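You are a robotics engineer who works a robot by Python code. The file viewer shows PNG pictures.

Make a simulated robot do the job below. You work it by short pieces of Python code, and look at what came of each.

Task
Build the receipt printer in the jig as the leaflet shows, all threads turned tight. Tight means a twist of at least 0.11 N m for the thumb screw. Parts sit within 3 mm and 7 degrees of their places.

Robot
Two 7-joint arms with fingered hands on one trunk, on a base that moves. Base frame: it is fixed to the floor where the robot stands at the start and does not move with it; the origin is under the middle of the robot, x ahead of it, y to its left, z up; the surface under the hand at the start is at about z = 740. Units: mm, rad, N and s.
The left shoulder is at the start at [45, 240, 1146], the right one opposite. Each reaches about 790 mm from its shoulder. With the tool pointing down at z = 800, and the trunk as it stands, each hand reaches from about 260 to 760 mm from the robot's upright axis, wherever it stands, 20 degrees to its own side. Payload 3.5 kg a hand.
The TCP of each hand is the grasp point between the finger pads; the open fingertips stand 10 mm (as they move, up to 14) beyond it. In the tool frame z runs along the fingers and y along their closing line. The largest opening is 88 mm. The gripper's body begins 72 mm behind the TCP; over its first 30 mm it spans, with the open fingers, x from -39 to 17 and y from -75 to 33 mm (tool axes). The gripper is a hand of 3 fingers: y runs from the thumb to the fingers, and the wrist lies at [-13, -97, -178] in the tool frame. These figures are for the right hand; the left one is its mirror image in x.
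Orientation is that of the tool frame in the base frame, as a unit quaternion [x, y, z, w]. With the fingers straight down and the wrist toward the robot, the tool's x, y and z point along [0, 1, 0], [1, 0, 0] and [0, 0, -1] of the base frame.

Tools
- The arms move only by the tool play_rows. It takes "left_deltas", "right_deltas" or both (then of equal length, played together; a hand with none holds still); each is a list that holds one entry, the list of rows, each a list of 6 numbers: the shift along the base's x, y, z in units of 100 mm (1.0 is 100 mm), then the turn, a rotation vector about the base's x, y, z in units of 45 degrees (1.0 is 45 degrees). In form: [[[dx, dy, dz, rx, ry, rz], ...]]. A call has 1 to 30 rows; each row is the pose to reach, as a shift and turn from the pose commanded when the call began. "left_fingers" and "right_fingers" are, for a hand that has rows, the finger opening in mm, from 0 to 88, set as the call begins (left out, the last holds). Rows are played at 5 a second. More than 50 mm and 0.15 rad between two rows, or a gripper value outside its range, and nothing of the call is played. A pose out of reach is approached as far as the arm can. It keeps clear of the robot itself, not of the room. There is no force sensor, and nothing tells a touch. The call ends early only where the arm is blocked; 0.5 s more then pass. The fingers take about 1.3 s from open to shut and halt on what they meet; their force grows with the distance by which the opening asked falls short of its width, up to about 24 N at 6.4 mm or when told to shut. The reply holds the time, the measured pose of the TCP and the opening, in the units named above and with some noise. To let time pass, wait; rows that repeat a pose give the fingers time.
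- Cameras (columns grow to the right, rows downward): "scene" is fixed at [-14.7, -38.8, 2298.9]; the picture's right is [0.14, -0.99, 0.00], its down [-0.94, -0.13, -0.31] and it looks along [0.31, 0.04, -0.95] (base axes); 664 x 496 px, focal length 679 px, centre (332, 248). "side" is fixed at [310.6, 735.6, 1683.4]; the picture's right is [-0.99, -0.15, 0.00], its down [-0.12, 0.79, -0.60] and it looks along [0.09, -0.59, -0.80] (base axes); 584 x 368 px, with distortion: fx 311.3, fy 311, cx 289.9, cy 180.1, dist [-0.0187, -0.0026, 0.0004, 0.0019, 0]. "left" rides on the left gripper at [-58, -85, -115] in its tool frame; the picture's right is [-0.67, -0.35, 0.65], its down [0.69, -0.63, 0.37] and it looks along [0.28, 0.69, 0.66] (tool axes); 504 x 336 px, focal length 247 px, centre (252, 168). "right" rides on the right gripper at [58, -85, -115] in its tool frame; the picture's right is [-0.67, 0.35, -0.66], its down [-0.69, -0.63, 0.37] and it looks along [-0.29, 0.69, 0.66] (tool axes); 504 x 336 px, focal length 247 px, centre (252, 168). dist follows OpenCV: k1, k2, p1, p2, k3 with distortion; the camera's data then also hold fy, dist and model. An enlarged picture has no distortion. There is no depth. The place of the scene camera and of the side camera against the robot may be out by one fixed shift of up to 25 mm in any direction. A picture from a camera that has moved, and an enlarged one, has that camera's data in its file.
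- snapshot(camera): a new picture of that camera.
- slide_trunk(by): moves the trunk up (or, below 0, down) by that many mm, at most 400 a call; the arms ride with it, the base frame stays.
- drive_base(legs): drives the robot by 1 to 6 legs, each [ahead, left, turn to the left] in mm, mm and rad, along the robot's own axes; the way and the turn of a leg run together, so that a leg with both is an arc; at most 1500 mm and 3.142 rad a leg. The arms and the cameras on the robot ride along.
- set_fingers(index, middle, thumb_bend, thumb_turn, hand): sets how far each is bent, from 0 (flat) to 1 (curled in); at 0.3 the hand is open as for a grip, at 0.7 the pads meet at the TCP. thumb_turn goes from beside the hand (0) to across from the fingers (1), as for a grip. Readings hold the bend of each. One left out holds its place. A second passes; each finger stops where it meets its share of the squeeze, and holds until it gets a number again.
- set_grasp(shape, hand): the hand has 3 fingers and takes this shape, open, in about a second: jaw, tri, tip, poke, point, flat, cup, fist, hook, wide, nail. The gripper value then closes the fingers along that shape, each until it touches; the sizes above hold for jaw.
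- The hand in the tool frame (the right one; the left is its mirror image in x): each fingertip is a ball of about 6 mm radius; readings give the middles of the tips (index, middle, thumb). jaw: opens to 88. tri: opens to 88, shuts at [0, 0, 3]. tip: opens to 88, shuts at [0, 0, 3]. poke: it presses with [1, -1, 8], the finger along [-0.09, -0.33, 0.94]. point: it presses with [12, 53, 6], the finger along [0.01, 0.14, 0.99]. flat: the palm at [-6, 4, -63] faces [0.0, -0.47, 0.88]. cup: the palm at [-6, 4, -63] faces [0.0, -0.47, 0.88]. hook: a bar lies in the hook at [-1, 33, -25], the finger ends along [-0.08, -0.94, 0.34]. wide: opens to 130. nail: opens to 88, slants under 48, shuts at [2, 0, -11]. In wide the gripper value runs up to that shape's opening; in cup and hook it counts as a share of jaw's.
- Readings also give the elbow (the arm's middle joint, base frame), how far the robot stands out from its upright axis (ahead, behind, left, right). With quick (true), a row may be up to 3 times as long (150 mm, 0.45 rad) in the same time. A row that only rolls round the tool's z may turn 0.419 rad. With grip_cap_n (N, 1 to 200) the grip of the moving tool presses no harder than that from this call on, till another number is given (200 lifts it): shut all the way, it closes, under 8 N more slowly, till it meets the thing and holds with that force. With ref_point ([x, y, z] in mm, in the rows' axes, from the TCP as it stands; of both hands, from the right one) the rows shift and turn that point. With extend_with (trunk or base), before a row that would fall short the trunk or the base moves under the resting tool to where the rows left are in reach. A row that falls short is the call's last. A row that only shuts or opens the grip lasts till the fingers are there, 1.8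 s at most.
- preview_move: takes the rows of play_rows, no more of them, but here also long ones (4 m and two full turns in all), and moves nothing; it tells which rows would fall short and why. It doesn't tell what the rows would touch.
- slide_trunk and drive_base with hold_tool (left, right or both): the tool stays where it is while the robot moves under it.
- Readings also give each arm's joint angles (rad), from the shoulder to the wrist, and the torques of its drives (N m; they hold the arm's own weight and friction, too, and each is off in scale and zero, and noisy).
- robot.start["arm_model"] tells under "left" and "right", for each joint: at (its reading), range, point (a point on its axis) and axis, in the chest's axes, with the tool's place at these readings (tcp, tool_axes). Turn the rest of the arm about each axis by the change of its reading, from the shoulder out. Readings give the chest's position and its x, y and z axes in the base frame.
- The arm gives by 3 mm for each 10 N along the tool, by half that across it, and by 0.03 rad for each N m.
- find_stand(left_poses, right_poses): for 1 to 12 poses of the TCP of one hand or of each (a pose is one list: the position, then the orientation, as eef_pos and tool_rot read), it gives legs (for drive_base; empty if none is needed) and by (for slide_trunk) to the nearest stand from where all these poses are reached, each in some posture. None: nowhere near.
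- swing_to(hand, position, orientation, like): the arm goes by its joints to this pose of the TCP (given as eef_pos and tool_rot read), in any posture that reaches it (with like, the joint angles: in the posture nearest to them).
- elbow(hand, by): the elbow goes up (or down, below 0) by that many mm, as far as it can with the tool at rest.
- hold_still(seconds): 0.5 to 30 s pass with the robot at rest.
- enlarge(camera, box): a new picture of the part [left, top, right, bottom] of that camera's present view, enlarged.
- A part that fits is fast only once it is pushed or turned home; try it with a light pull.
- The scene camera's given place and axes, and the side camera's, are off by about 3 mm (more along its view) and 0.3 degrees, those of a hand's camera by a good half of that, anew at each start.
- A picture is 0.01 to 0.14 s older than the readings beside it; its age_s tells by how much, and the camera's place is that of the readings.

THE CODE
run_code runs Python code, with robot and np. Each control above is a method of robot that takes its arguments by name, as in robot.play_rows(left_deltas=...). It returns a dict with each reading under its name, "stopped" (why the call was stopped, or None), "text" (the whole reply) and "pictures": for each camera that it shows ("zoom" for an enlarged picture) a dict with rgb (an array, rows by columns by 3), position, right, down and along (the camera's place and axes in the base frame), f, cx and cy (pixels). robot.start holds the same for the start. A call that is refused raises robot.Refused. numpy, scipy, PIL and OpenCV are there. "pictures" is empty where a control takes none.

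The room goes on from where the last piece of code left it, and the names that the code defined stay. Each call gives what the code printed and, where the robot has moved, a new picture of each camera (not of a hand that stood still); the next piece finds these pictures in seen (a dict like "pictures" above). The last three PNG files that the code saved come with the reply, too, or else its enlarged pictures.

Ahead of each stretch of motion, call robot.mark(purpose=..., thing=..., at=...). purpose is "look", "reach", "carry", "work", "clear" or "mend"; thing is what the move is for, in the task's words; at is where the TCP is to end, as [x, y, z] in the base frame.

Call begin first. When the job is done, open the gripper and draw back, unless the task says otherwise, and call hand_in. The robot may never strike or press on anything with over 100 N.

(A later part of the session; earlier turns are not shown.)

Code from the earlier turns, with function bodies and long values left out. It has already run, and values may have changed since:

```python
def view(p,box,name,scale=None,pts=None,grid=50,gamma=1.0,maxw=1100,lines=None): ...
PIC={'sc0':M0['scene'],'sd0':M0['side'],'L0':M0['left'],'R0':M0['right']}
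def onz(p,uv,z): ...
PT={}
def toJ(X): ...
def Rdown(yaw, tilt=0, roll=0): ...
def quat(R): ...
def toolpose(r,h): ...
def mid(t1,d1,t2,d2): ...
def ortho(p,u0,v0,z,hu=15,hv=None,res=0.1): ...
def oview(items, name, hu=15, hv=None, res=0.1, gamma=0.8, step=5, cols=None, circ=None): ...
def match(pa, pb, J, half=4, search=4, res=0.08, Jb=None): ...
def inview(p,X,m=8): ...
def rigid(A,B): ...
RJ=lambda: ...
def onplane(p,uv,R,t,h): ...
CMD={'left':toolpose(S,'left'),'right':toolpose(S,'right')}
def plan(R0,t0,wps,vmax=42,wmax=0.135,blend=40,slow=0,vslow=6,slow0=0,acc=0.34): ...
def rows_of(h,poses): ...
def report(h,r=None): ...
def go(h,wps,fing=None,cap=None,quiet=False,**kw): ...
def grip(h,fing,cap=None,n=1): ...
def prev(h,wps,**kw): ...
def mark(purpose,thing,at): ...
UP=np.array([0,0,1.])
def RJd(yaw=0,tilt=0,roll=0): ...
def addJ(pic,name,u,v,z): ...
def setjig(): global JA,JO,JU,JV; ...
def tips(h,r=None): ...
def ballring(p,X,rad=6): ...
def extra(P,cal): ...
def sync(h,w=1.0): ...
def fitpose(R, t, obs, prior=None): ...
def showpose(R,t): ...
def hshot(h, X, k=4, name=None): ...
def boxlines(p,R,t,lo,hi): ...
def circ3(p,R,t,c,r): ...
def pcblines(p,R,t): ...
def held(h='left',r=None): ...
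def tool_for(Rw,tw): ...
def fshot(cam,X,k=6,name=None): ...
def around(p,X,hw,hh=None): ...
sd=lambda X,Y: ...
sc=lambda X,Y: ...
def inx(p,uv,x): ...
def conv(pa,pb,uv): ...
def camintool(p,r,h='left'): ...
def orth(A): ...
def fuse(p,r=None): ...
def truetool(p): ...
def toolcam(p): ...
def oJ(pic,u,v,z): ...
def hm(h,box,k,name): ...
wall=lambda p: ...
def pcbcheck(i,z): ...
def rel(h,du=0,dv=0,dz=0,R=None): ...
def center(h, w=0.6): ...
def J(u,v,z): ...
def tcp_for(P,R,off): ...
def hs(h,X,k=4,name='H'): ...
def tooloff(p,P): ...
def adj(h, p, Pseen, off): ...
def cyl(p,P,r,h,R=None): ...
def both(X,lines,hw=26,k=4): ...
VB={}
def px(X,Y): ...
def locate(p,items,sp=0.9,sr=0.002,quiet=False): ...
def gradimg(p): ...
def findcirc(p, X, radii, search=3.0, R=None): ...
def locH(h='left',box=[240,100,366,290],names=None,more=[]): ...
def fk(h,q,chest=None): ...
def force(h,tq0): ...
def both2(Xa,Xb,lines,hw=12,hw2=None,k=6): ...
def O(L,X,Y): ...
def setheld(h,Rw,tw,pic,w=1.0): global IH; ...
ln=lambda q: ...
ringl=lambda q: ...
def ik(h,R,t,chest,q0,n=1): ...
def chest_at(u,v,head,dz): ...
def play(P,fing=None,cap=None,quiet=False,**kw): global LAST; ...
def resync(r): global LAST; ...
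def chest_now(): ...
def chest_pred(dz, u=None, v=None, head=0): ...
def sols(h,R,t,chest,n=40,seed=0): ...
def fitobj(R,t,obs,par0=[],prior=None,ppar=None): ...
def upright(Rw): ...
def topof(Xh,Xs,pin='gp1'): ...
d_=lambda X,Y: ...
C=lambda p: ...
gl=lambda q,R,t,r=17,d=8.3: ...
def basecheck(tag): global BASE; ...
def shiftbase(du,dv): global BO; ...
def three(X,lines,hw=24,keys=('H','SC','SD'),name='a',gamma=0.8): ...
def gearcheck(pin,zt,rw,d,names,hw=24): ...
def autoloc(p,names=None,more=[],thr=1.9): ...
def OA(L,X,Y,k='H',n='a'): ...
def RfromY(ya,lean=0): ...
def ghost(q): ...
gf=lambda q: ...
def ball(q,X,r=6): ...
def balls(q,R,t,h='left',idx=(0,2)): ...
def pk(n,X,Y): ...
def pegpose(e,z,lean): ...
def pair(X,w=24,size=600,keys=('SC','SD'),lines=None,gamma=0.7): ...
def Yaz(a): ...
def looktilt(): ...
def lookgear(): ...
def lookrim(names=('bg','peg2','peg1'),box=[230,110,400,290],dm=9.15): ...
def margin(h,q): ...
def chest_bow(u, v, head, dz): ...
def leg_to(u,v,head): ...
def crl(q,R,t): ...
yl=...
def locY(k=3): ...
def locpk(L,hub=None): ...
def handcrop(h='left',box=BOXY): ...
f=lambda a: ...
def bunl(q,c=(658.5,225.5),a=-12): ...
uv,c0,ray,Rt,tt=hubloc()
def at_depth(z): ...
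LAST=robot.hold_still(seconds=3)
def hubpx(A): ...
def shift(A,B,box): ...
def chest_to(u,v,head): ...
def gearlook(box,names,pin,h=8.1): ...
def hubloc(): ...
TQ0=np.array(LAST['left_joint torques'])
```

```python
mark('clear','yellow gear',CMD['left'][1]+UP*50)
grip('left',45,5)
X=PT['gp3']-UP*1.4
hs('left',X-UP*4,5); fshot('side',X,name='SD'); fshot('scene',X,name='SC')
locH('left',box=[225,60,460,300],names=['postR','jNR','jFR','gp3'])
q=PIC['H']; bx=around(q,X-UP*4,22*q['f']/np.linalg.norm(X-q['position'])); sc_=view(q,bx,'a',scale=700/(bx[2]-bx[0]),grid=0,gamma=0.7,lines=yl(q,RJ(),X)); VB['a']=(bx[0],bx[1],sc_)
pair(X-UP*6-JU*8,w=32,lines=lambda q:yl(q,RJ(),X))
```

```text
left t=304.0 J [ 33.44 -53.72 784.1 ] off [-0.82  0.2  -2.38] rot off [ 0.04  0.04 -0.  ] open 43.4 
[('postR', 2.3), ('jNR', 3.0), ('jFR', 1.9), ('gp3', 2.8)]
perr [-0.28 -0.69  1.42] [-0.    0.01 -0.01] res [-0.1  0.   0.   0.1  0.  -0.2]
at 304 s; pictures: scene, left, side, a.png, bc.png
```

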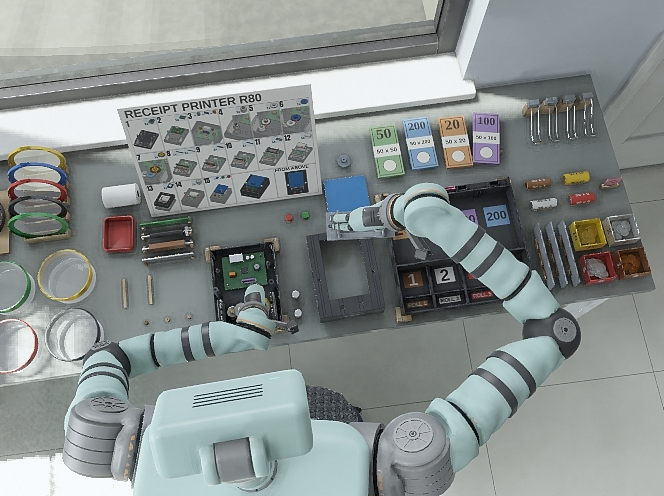

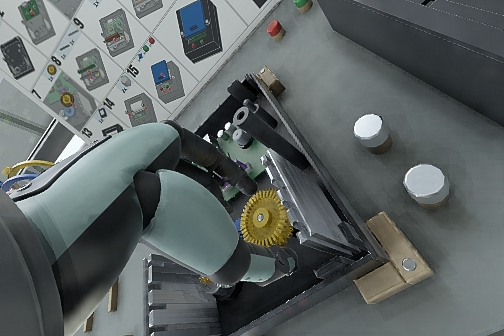

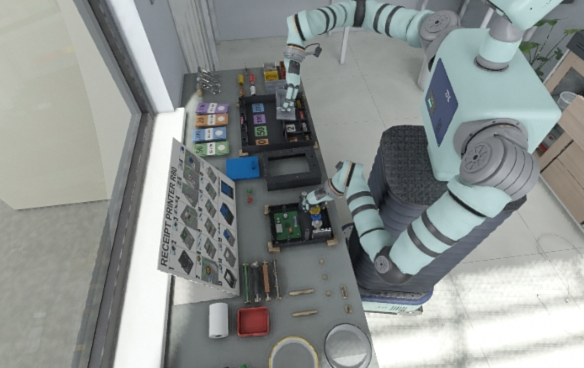

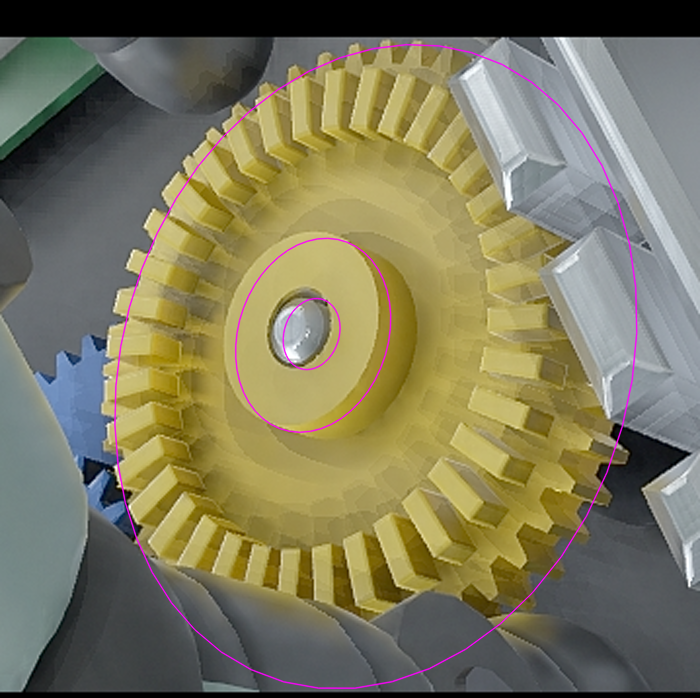

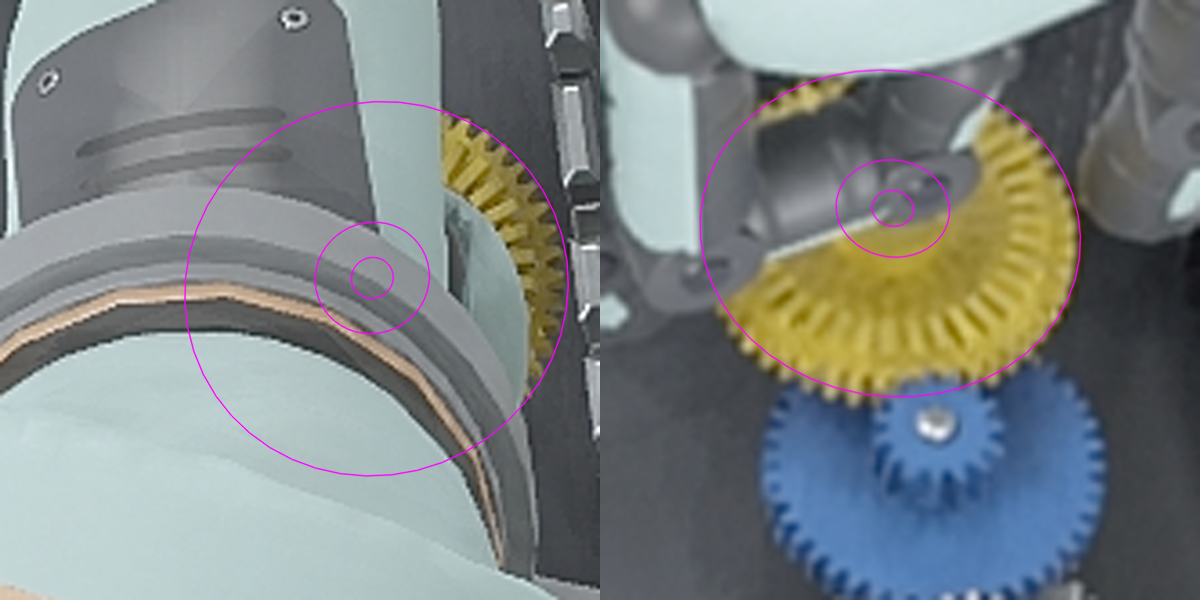

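```python
e=PIC['H']['perr']
hm('left',[130,240,250,336],4,'PL'); PIC['PL']['perr']=e
hm('left',[255,135,365,255],4,'PR'); PIC['PR']['perr']=e
for k,n in(('PL','a'),('PR','b')):
    q=PIC[k]; s_=view(q,[0,0,q['rgb'].shape[1],q['rgb'].shape[0]],n,scale=900/q['rgb'].shape[1],grid=0,gamma=0.7); VB[n]=(0,0,s_)
oview([(k,u,-60,803.3) for u in(-58,57) for k in('c_mech','d_mech','PL' if u<0 else 'PR')],'o',hu=10,hv=33,res=0.1,step=5,gamma=0.8)
```

```text
at 304 s; pictures: a.png, b.png, o.png
```

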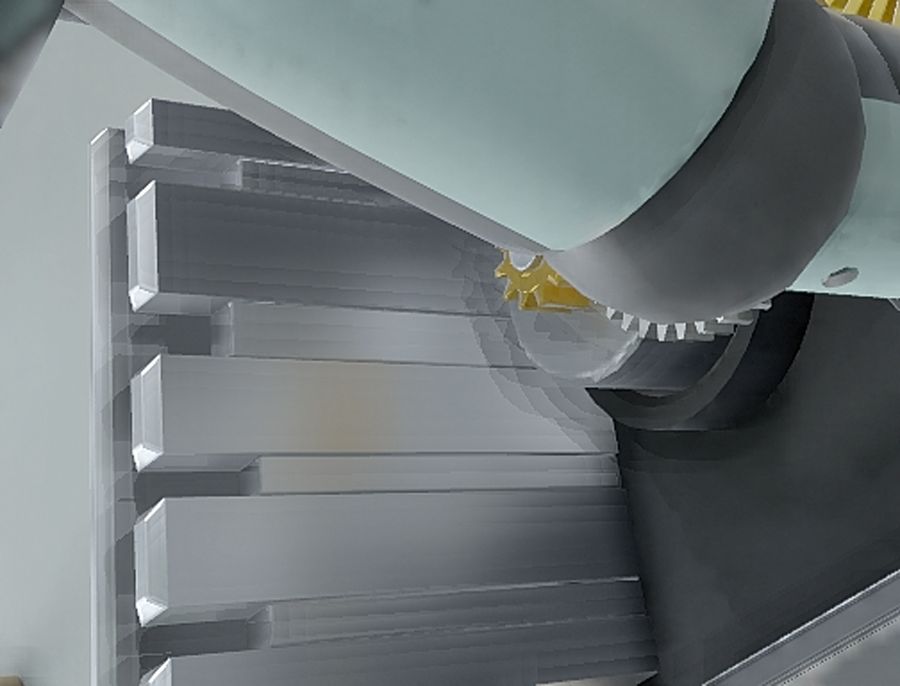

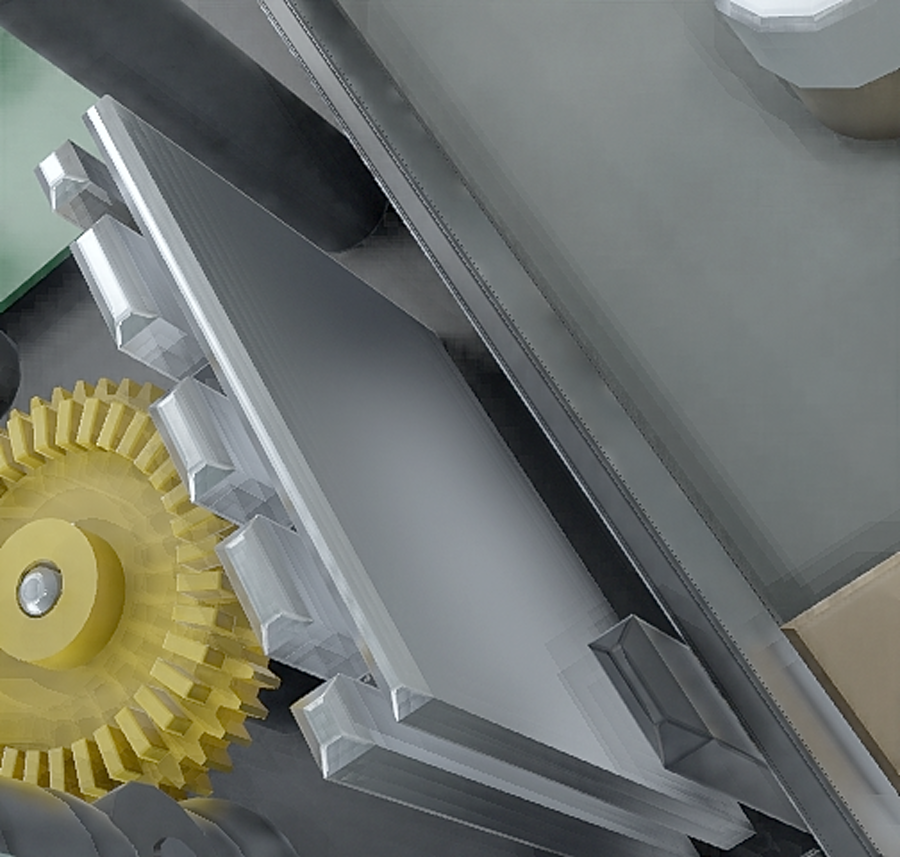

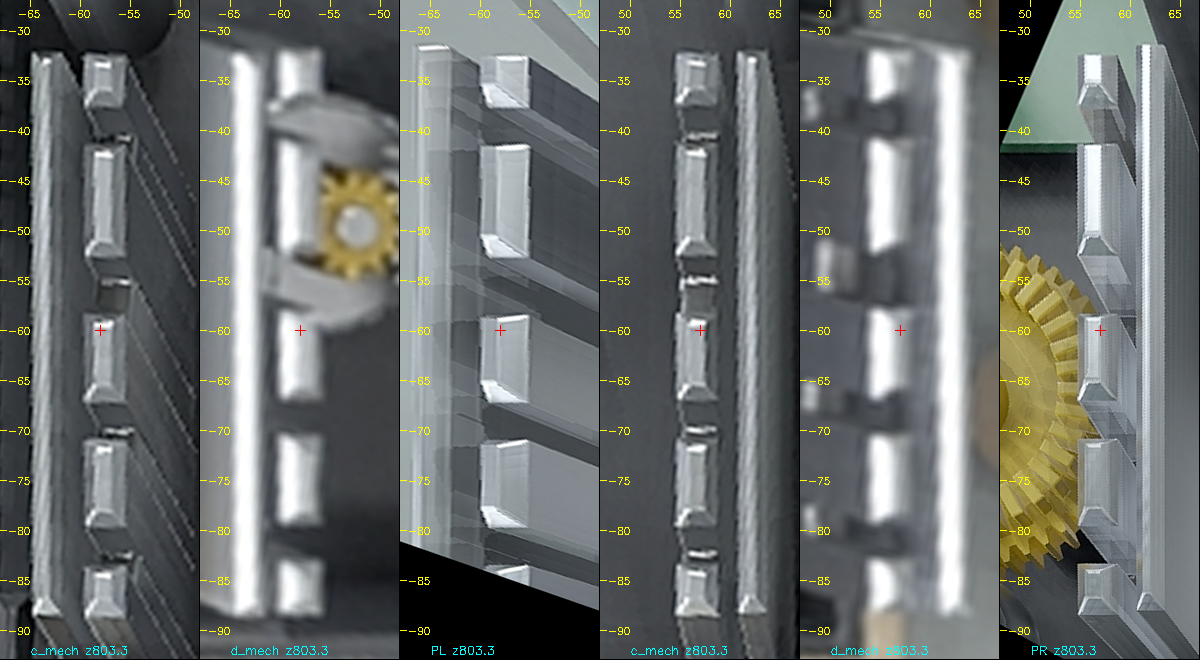

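```python
def onu(p,uv,u):
    t,d=ray(p,uv); a=toJ(t); b=RJ().T@d; return a+b*(u-a[0])/b[0]
def onv(p,uv,v):
    t,d=ray(p,uv); a=toJ(t); b=RJ().T@d; return a+b*(v-a[1])/b[1]
for n,pts in dict(A=[(152,145),(157,182),(243,160),(243,190)],B=[(158,292),(161,355),(233,302),(233,357)],C=[(163,454),(166,498),(259,458),(259,493)],D=[(168,609),(171,657),(271,606),(272,645)]).items():
    print(n,[onu('PL',pk('a',*xy),-55.4)[1:].round(2) for xy in pts])
oview([('c_bars',-175,145,760),('d_bars',-175,145,760)],'o',hu=72,hv=60,res=0.125,step=10,cols=1)
q=PIC['d_bars']; view(q,[0,0,q['rgb'].shape[1],q['rgb'].shape[0]],'c',scale=1100/q['rgb'].shape[1],grid=0,gamma=0.8); VB['c']=(0,0,1100/q['rgb'].shape[1])
q=PIC['c_bars']; view(q,[0,0,q['rgb'].shape[1],q['rgb'].shape[0]],'b',scale=1300/q['rgb'].shape[1],grid=0,gamma=0.8); VB['b']=(0,0,1300/q['rgb'].shape[1])
```

```text
A [array([-37.67, 803.28]), array([-41.54, 802.86]), array([-38.04, 792.84]), array([-41.35, 793.08])]
B [array([-52.59, 803.15]), array([-58.49, 803.06]), array([-53.08, 795.07]), array([-58.41, 795.43])]
C [array([-67.25, 803.19]), array([-70.95, 803.04]), array([-67.62, 793.31]), array([-70.68, 793.56])]
D [array([-79.78, 803.2 ]), array([-83.41, 803.07]), array([-80.1, 793.1]), array([-83.17, 793.26])]
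at 304 s; pictures: o.png, c.png, b.png
```

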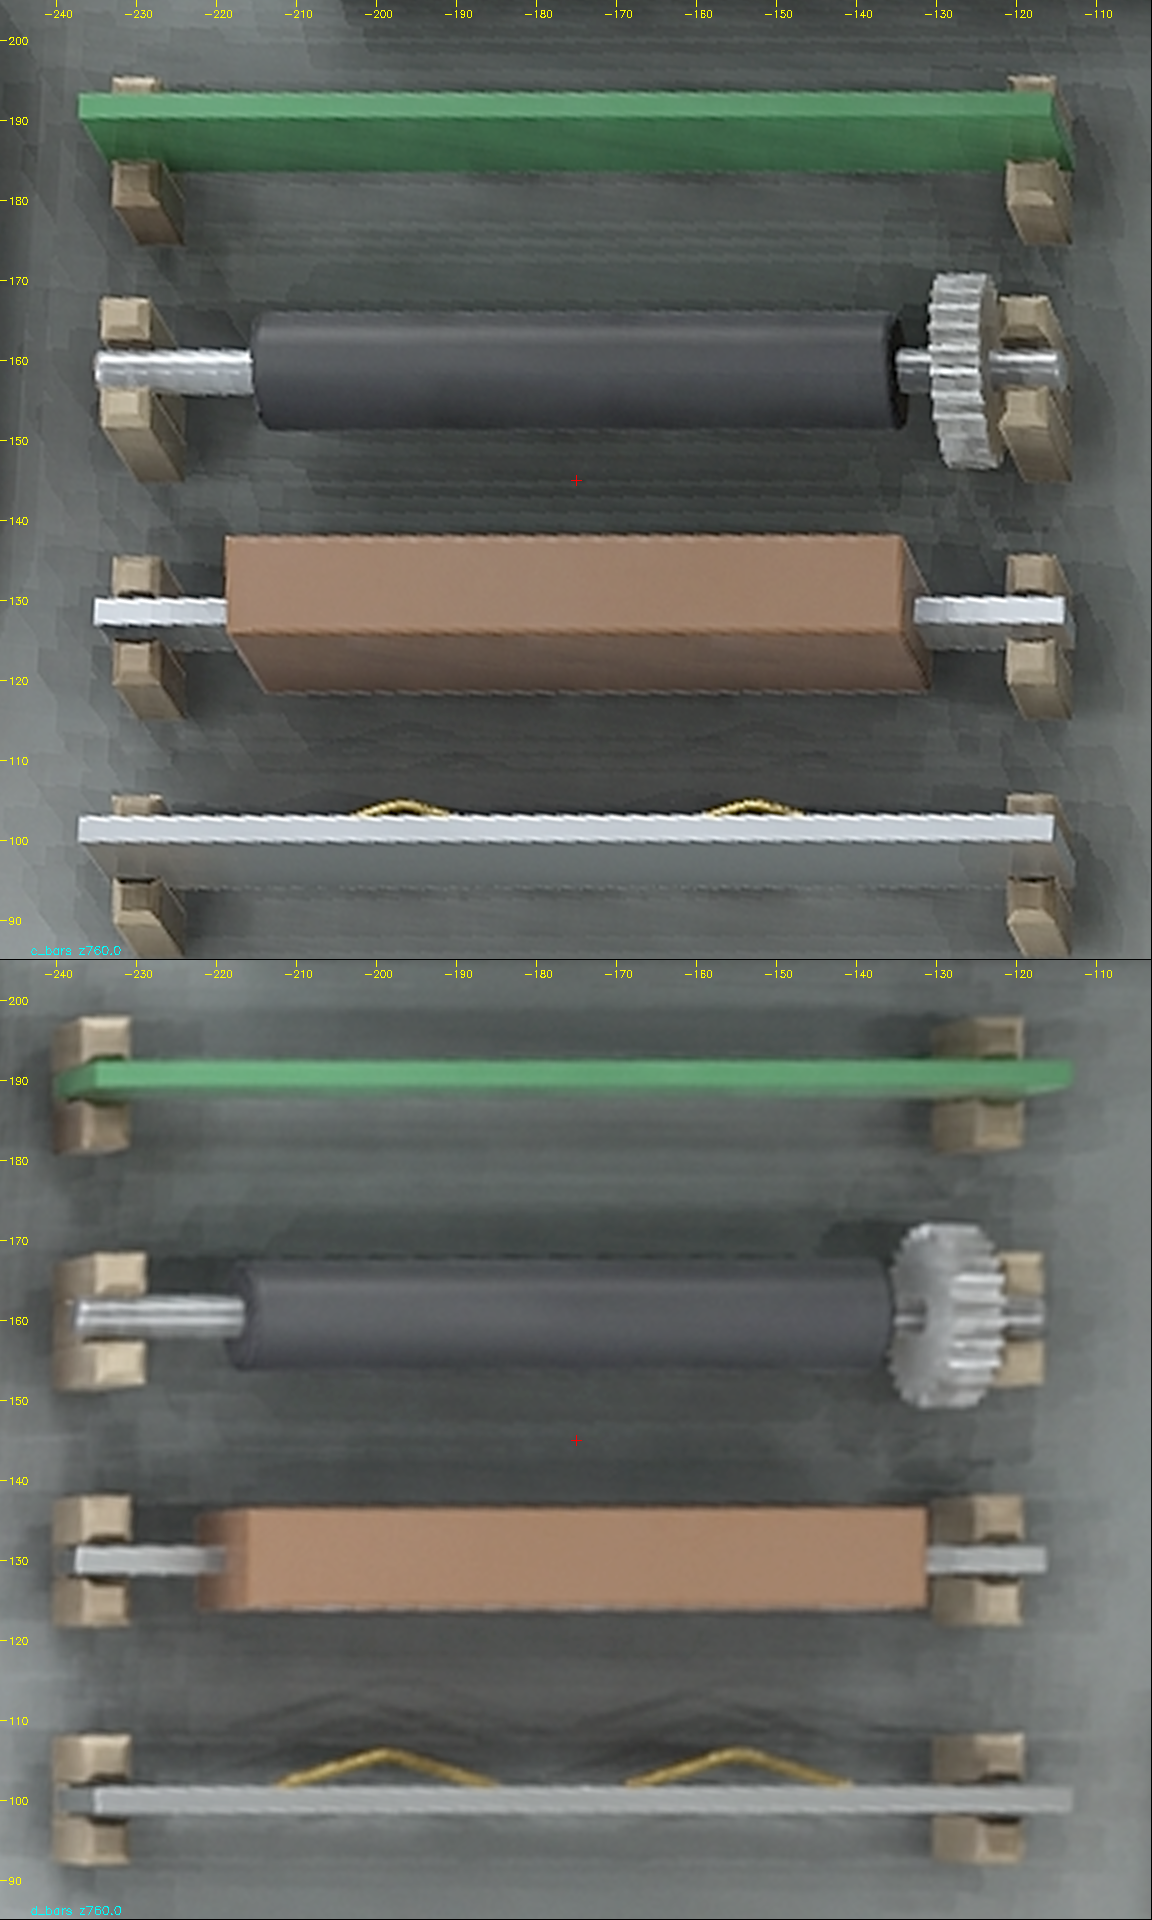

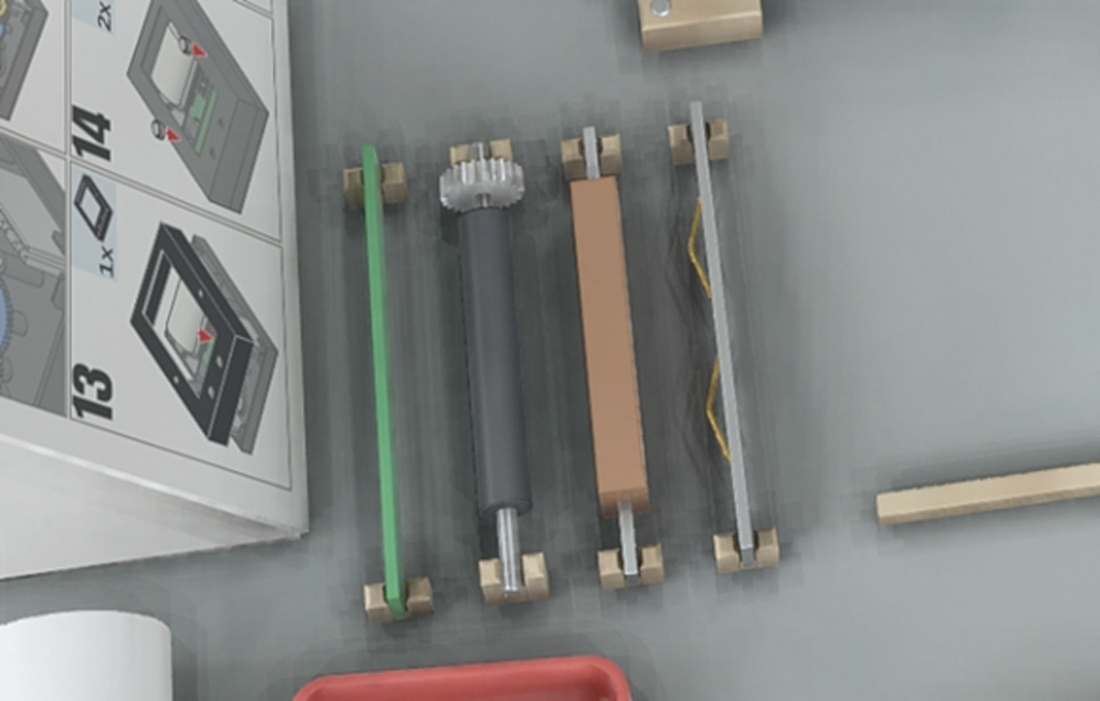

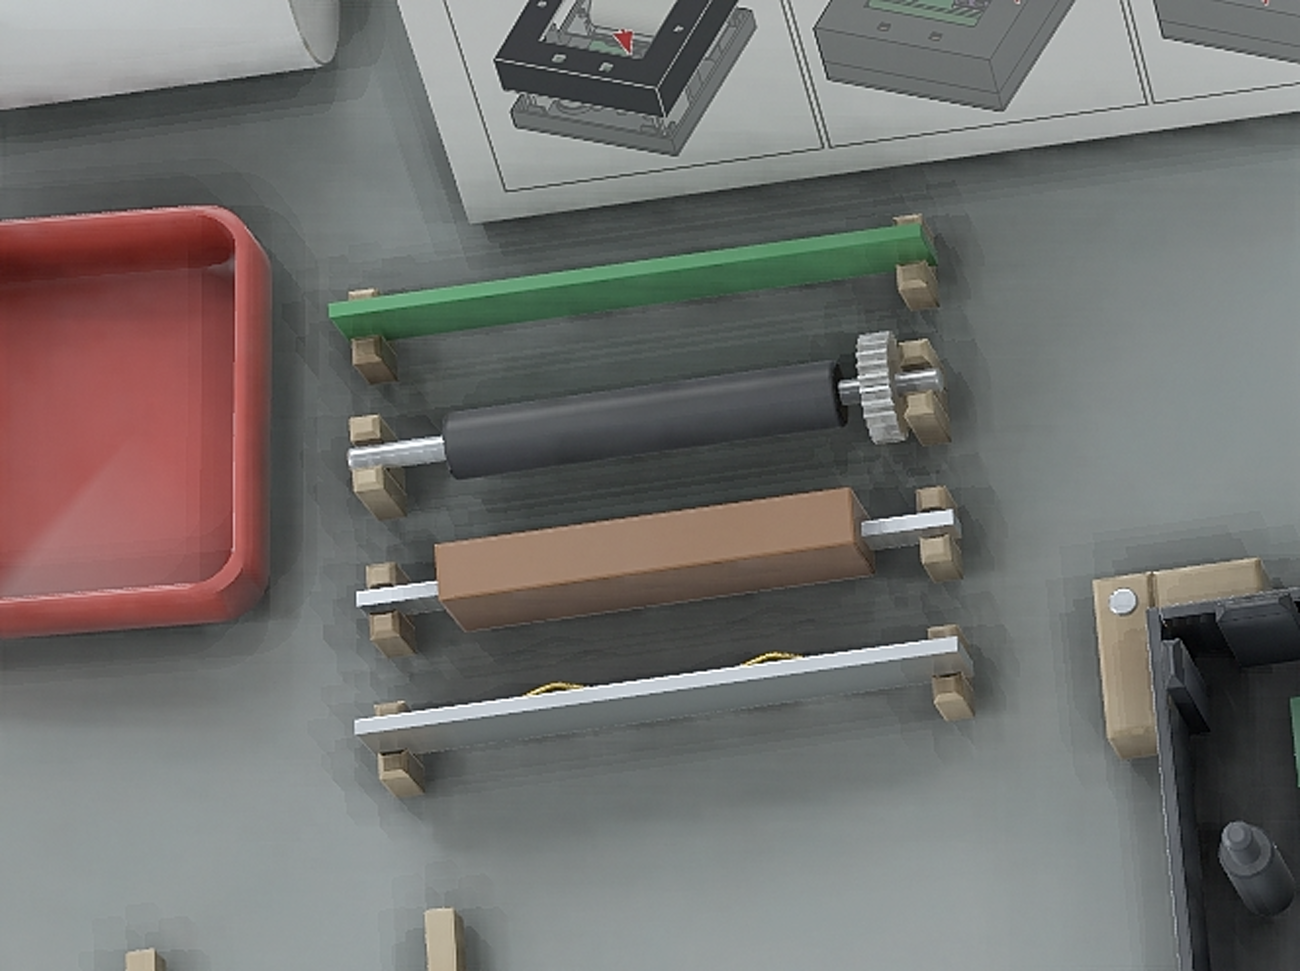

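```python
SL=dict(green=-39.3,roller=-55.3,head=-68.85,silver=-81.3); UC=-0.45
BAR=dict(green=J(-175.55,190.3,764.2),silver=J(-175.5,100.0,764.2),head=J(-175.6,130.2,765.4),roller=J(-175.6,160.1,756.0))
mark('reach','green bar',BAR['green'])
go('left',[rel('left',dz=58)],slow0=14)
LAST=robot.set_grasp(shape='jaw',hand='left')
Rb=RJd(0)
H1=BAR['green']+JU*1.5+UP*26-JV*8
w=[(J(-100,90,848),Rb),(H1+UP*20-JV*10,Rb),(H1,Rb)]
r=prev('left',w,blend=30,slow=8)
if 'every row' in r['text']:
    go('left',w,fing=13,cap=200,blend=30,slow=8); print(LAST['left_fingertips'],LAST['left_joint angles'])
    R_,t_=toolpose(LAST,'left'); X=t_+UP*20
    fshot('side',X,name='SD'); fshot('scene',X,name='SC')
    pair(X,w=70,lines=lambda q:balls(q,R_,t_,idx=(0,1,2)))
```

```text
left t=305.5 J [ 32.34 -53.92 844.4 ] off [-1.92  0.01 -0.08] rot off [ 0.04  0.04 -0.  ] open 44.3 
12 rows: every row is in reach
left fingertips at the last pose, as now bent (base frame): [[545.0, 448.0, 788.0], [541.0, 462.0, 787.0], [448.0, 425.0, 788.0]]
left t=309.6 J [-176.38  183.64  789.8 ] off [-2.33  1.34 -0.4 ] rot off [ 0.07 -0.09  0.07] open 11.7 
[[-4.5, 12.2, 2.9], [9.0, 11.9, 3.9], [-0.4, -12.7, 2.8]] [0.675, 0.895, -0.958, 1.375, 0.749, -0.969, 1.36]
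at 310 s; pictures: scene, left, side, bc.png
```

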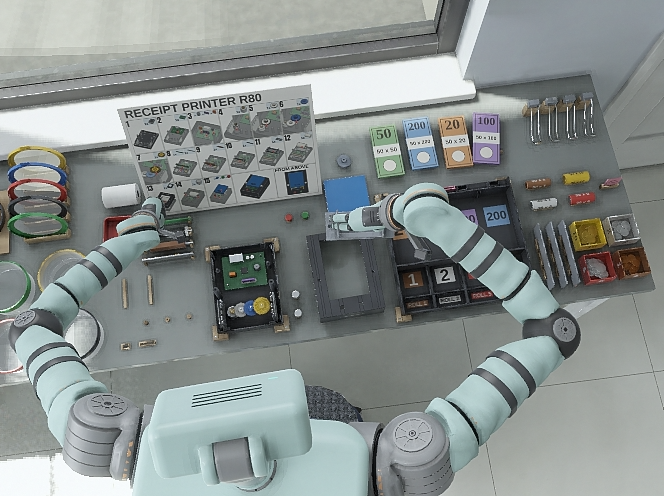

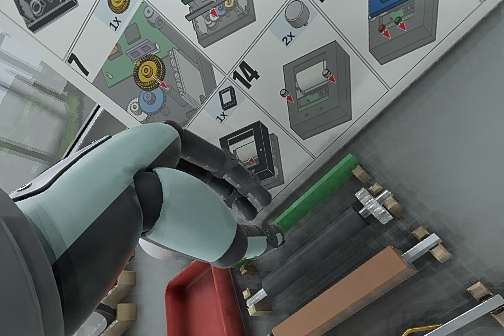

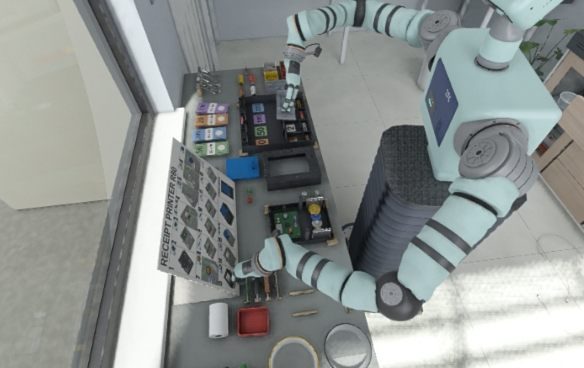

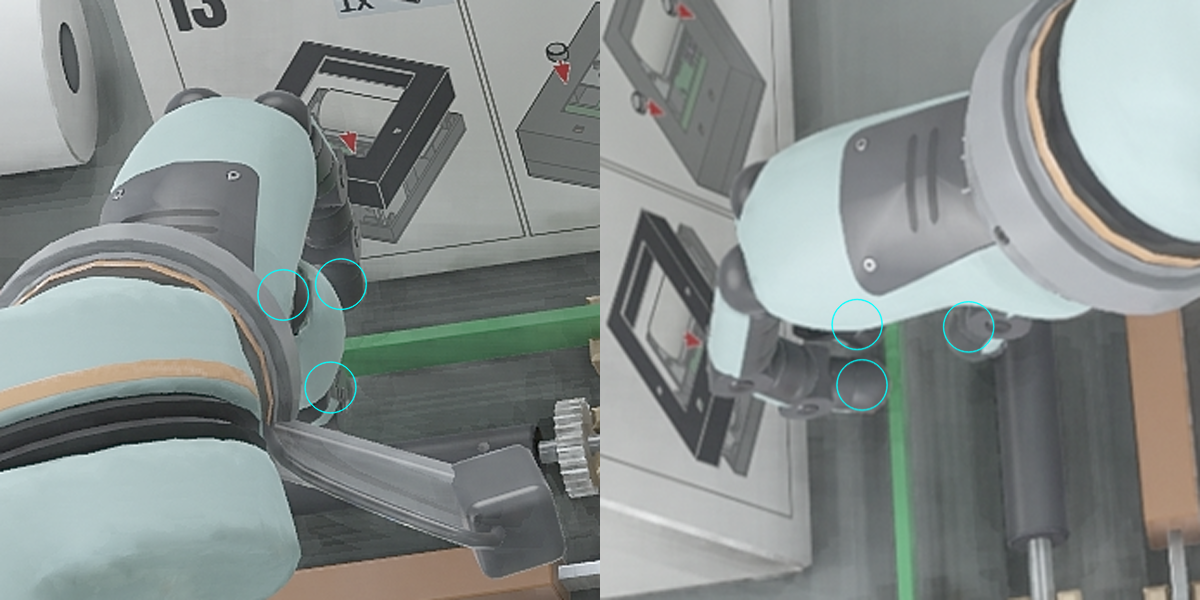

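```python
import inspect
X=BAR['green']+UP*15
fshot('scene',X,3,name='a1'); fshot('side',X,3,name='a2')
pair(X,70,keys=('a1','a2'))
print(LAST['left_fingertips'])
```

```text
[[-4.5, 12.2, 2.9], [9.0, 11.9, 3.9], [-0.4, -12.7, 2.8]]
at 310 s; pictures: bc.png
```

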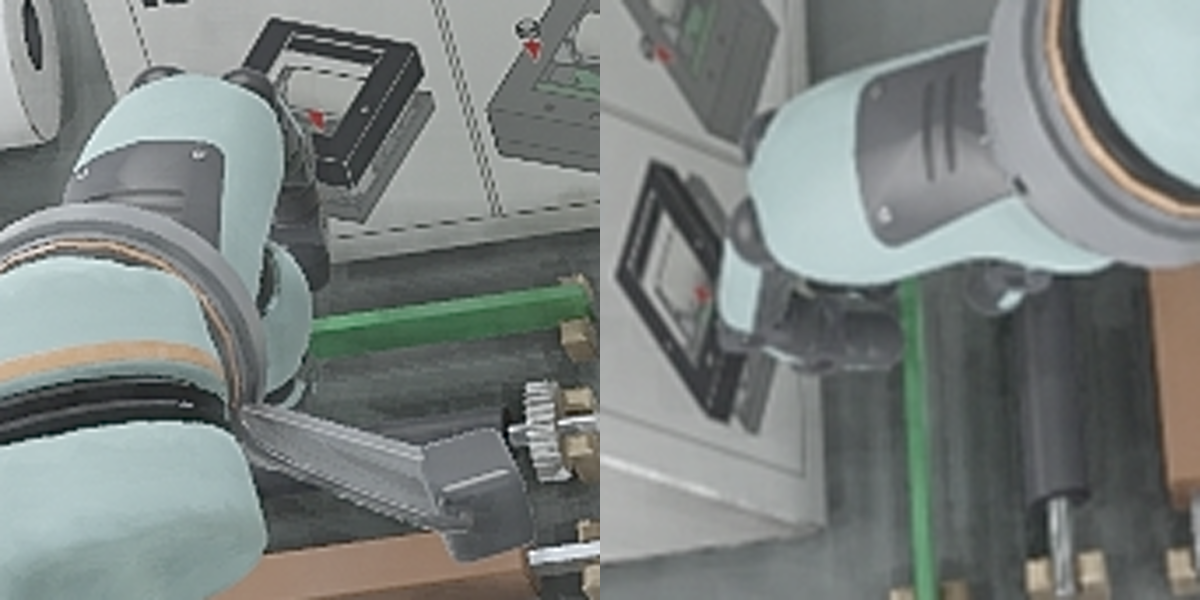

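```python
R,t=toolpose(LAST,'left')
hs('left',BAR['green']+UP*12,2,'H')
Rb=RJ()
def barl(q,c,R=RJ(),L=60.65,th=1.5,h=16): return boxlines(q,R,c,(-L,-th,-h),(L,th,0))
q=PIC['H']
view(q,[0,0,q['rgb'].shape[1],q['rgb'].shape[0]],'a',grid=0,gamma=0.7,lines=barl(q,BAR['green'])+balls(q,*truetool('H'),idx=(0,1,2)))
pair(t,30,lines=lambda q: barl(q,BAR['green'])+balls(q,R,t,idx=(0,1,2)))
print(toJ(truetool('H')[1]))
```

```text
[-176.91  183.45  789.86]
at 310 s; pictures: a.png, bc.png
```

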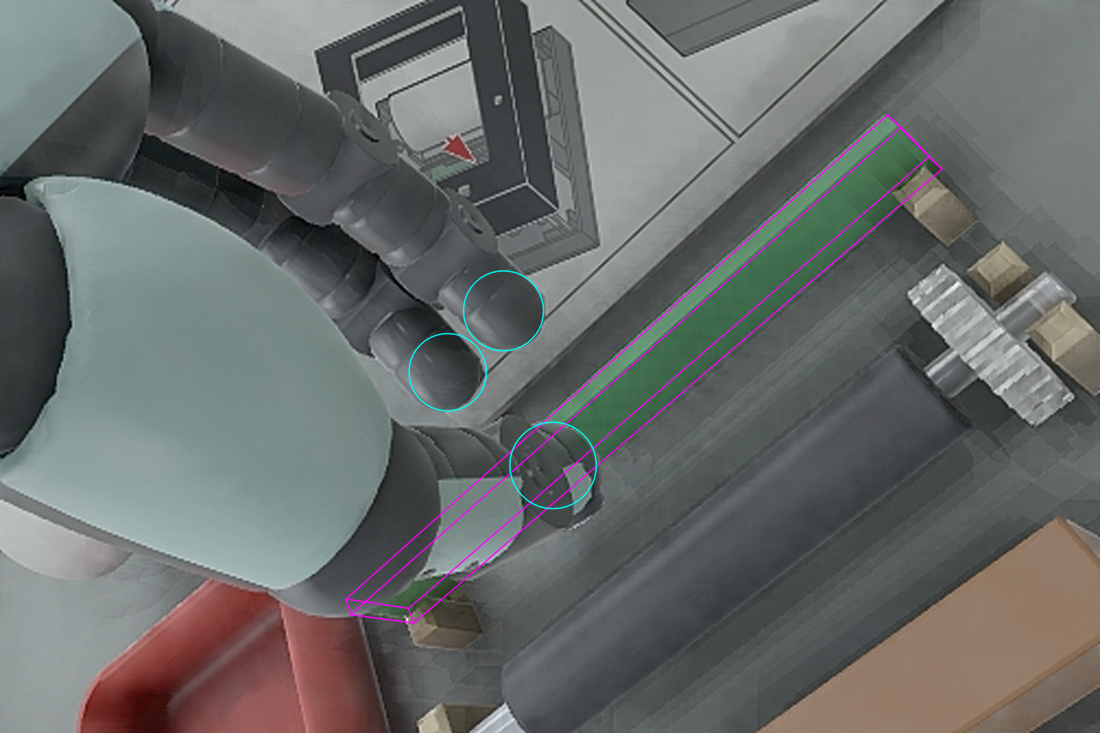

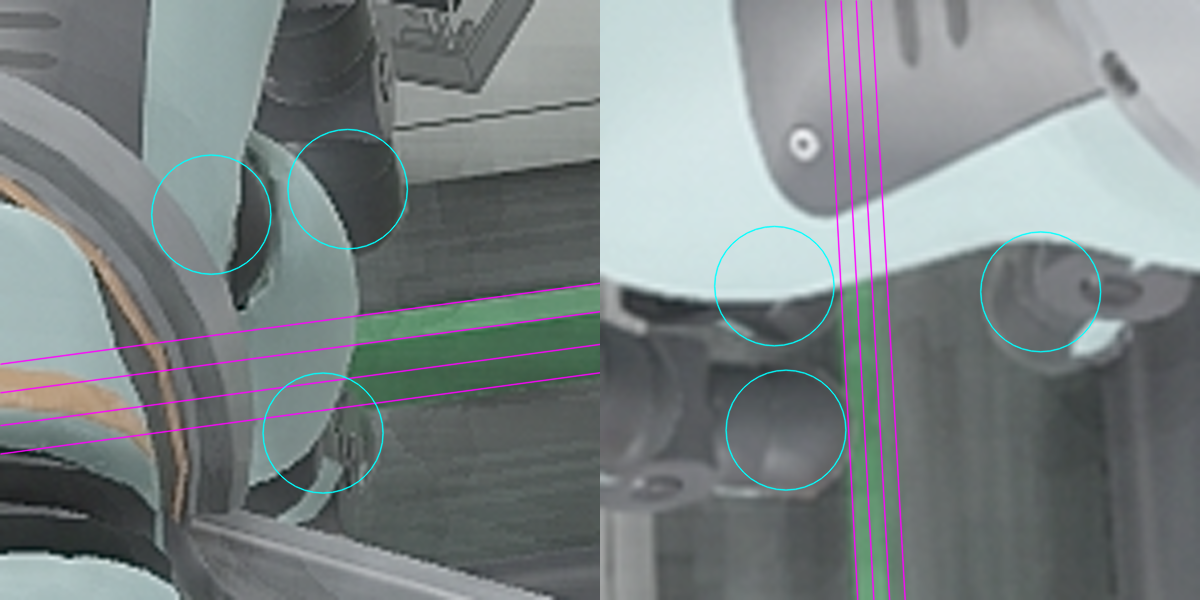

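```python
Rg=RJd(0,-8)
tg=J(-174.6,189.3,762.6)
wps=[(J(-174.5,188.3,780),Rg,8),(tg,Rg)]
r=prev('left',wps,slow=14,vslow=7)
if 'every row' in r['text']:
    mark('reach','green bar',tg)
    go('left',wps,slow=14,vslow=7)
    R,t=toolpose(LAST,'left')
    hs('left',BAR['green'],2,'H')
    fshot('scene',t,6,name='SC'); fshot('side',t,6,name='SD')
    q=PIC['H']
    view(q,[0,0,q['rgb'].shape[1],q['rgb'].shape[0]],'a',grid=0,gamma=0.7,lines=barl(q,BAR['green'])+balls(q,*truetool('H'),idx=(0,1,2)))
    pair(t,45,lines=lambda q: barl(q,BAR['green'])+balls(q,R,t,idx=(0,1,2)))
    print(toJ(truetool('H')[1]))
```

```text
6 rows: every row is in reach
left fingertips at the last pose, as now bent (base frame): [[516.0, 440.0, 761.0], [512.0, 454.0, 760.0], [491.0, 438.0, 757.0]]
left t=311.3 J [-176.24  190.38  762.3 ] off [-1.64  1.08 -0.3 ] rot off [0.12 0.04 0.12] open 11.7 
[-176.4   190.53  762.89]
at 311 s; pictures: scene, right, left, side, a.png, bc.png
```

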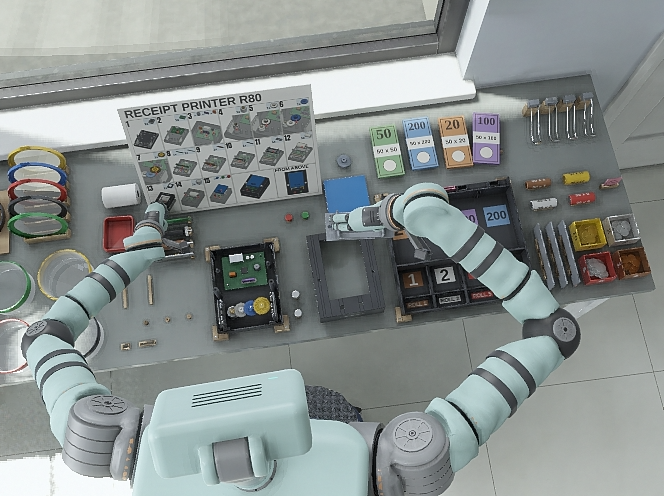

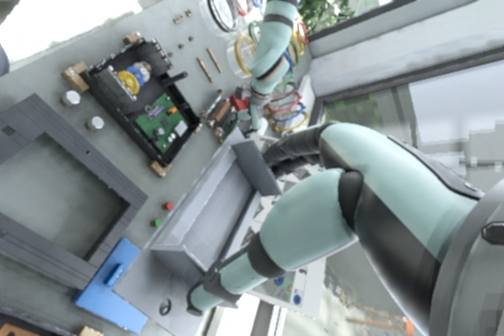

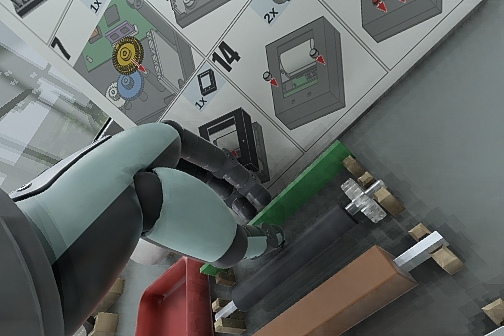

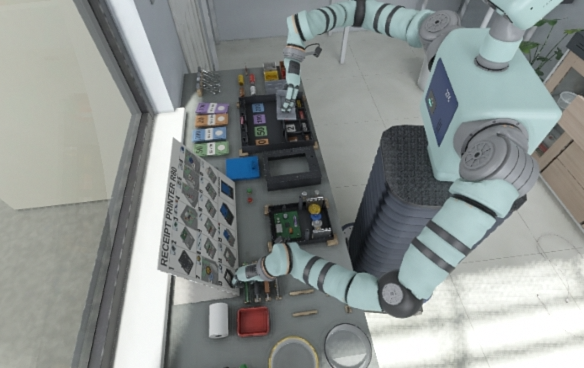

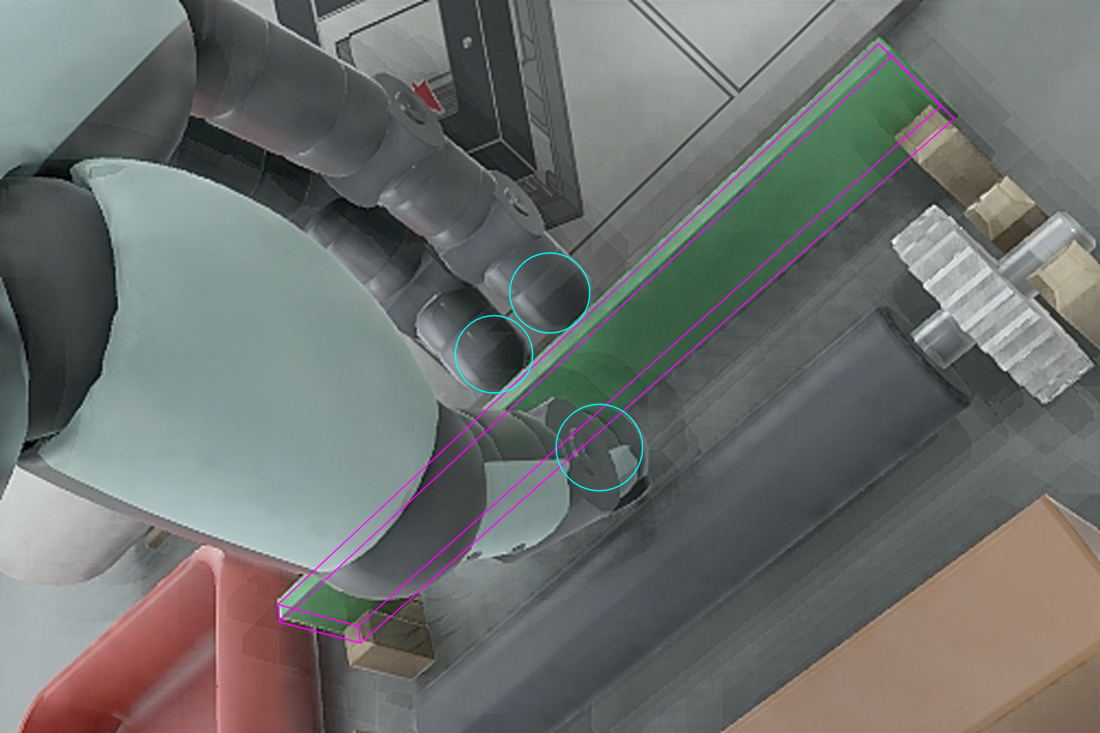

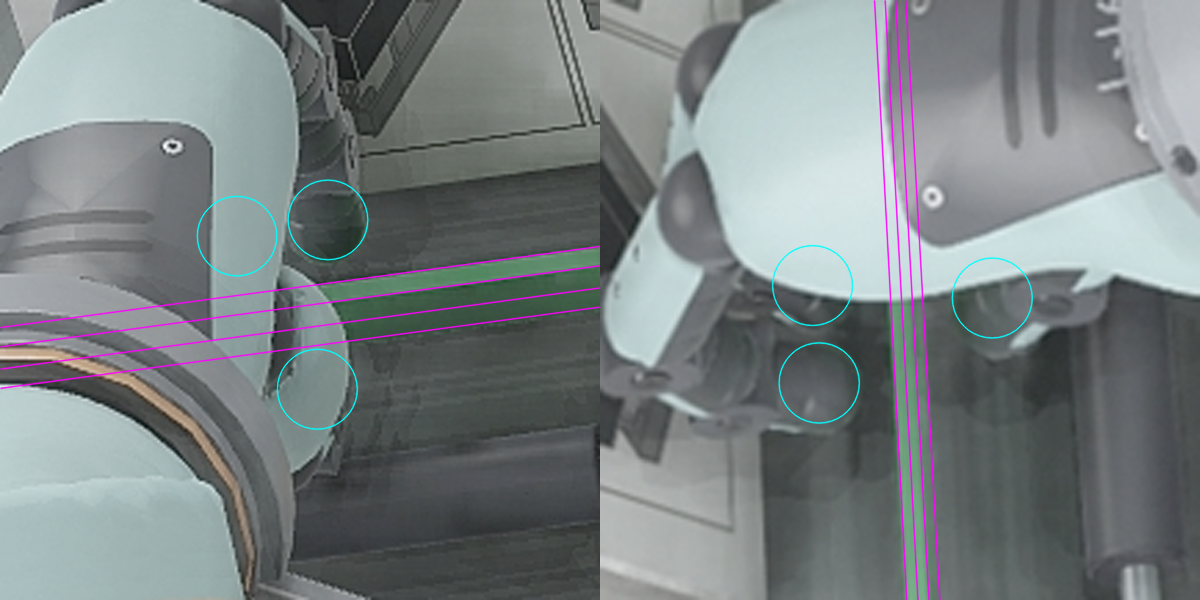

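```python
mark('reach','green bar',CMD['left'][1])
grip('left',0,cap=5,n=2)
print(LAST['left_fingertips'])
def lookbar(c,R=RJ(),w=75,f=None,k=2):
    f=f or (lambda q: barl(q,c,R))
    Rt,t=toolpose(LAST,'left')
    hs('left',c,k,'H')
    fshot('scene',c,4,name='SC'); fshot('side',c,5,name='SD')
    q=PIC['H']
    view(q,[0,0,q['rgb'].shape[1],q['rgb'].shape[0]],'a',grid=0,gamma=0.7,lines=f(q)+balls(q,*truetool('H'),idx=(0,1,2))); VB['a']=(0,0,min(1100/q['rgb'].shape[1],900/q['rgb'].shape[0]))
    pair(c,w,lines=lambda q: f(q)+balls(q,Rt,t,idx=(0,1,2)))
lookbar(BAR['green'])
```

```text
left t=312.5 J [-176.15  190.35  761.9 ] off [-1.55  1.05 -0.7 ] rot off [0.12 0.04 0.12] open 0.1 
[[-5.0, 4.3, 3.8], [10.0, 6.2, 3.7], [-0.2, -6.2, 1.1]]
at 313 s; pictures: scene, left, side, a.png, bc.png
```

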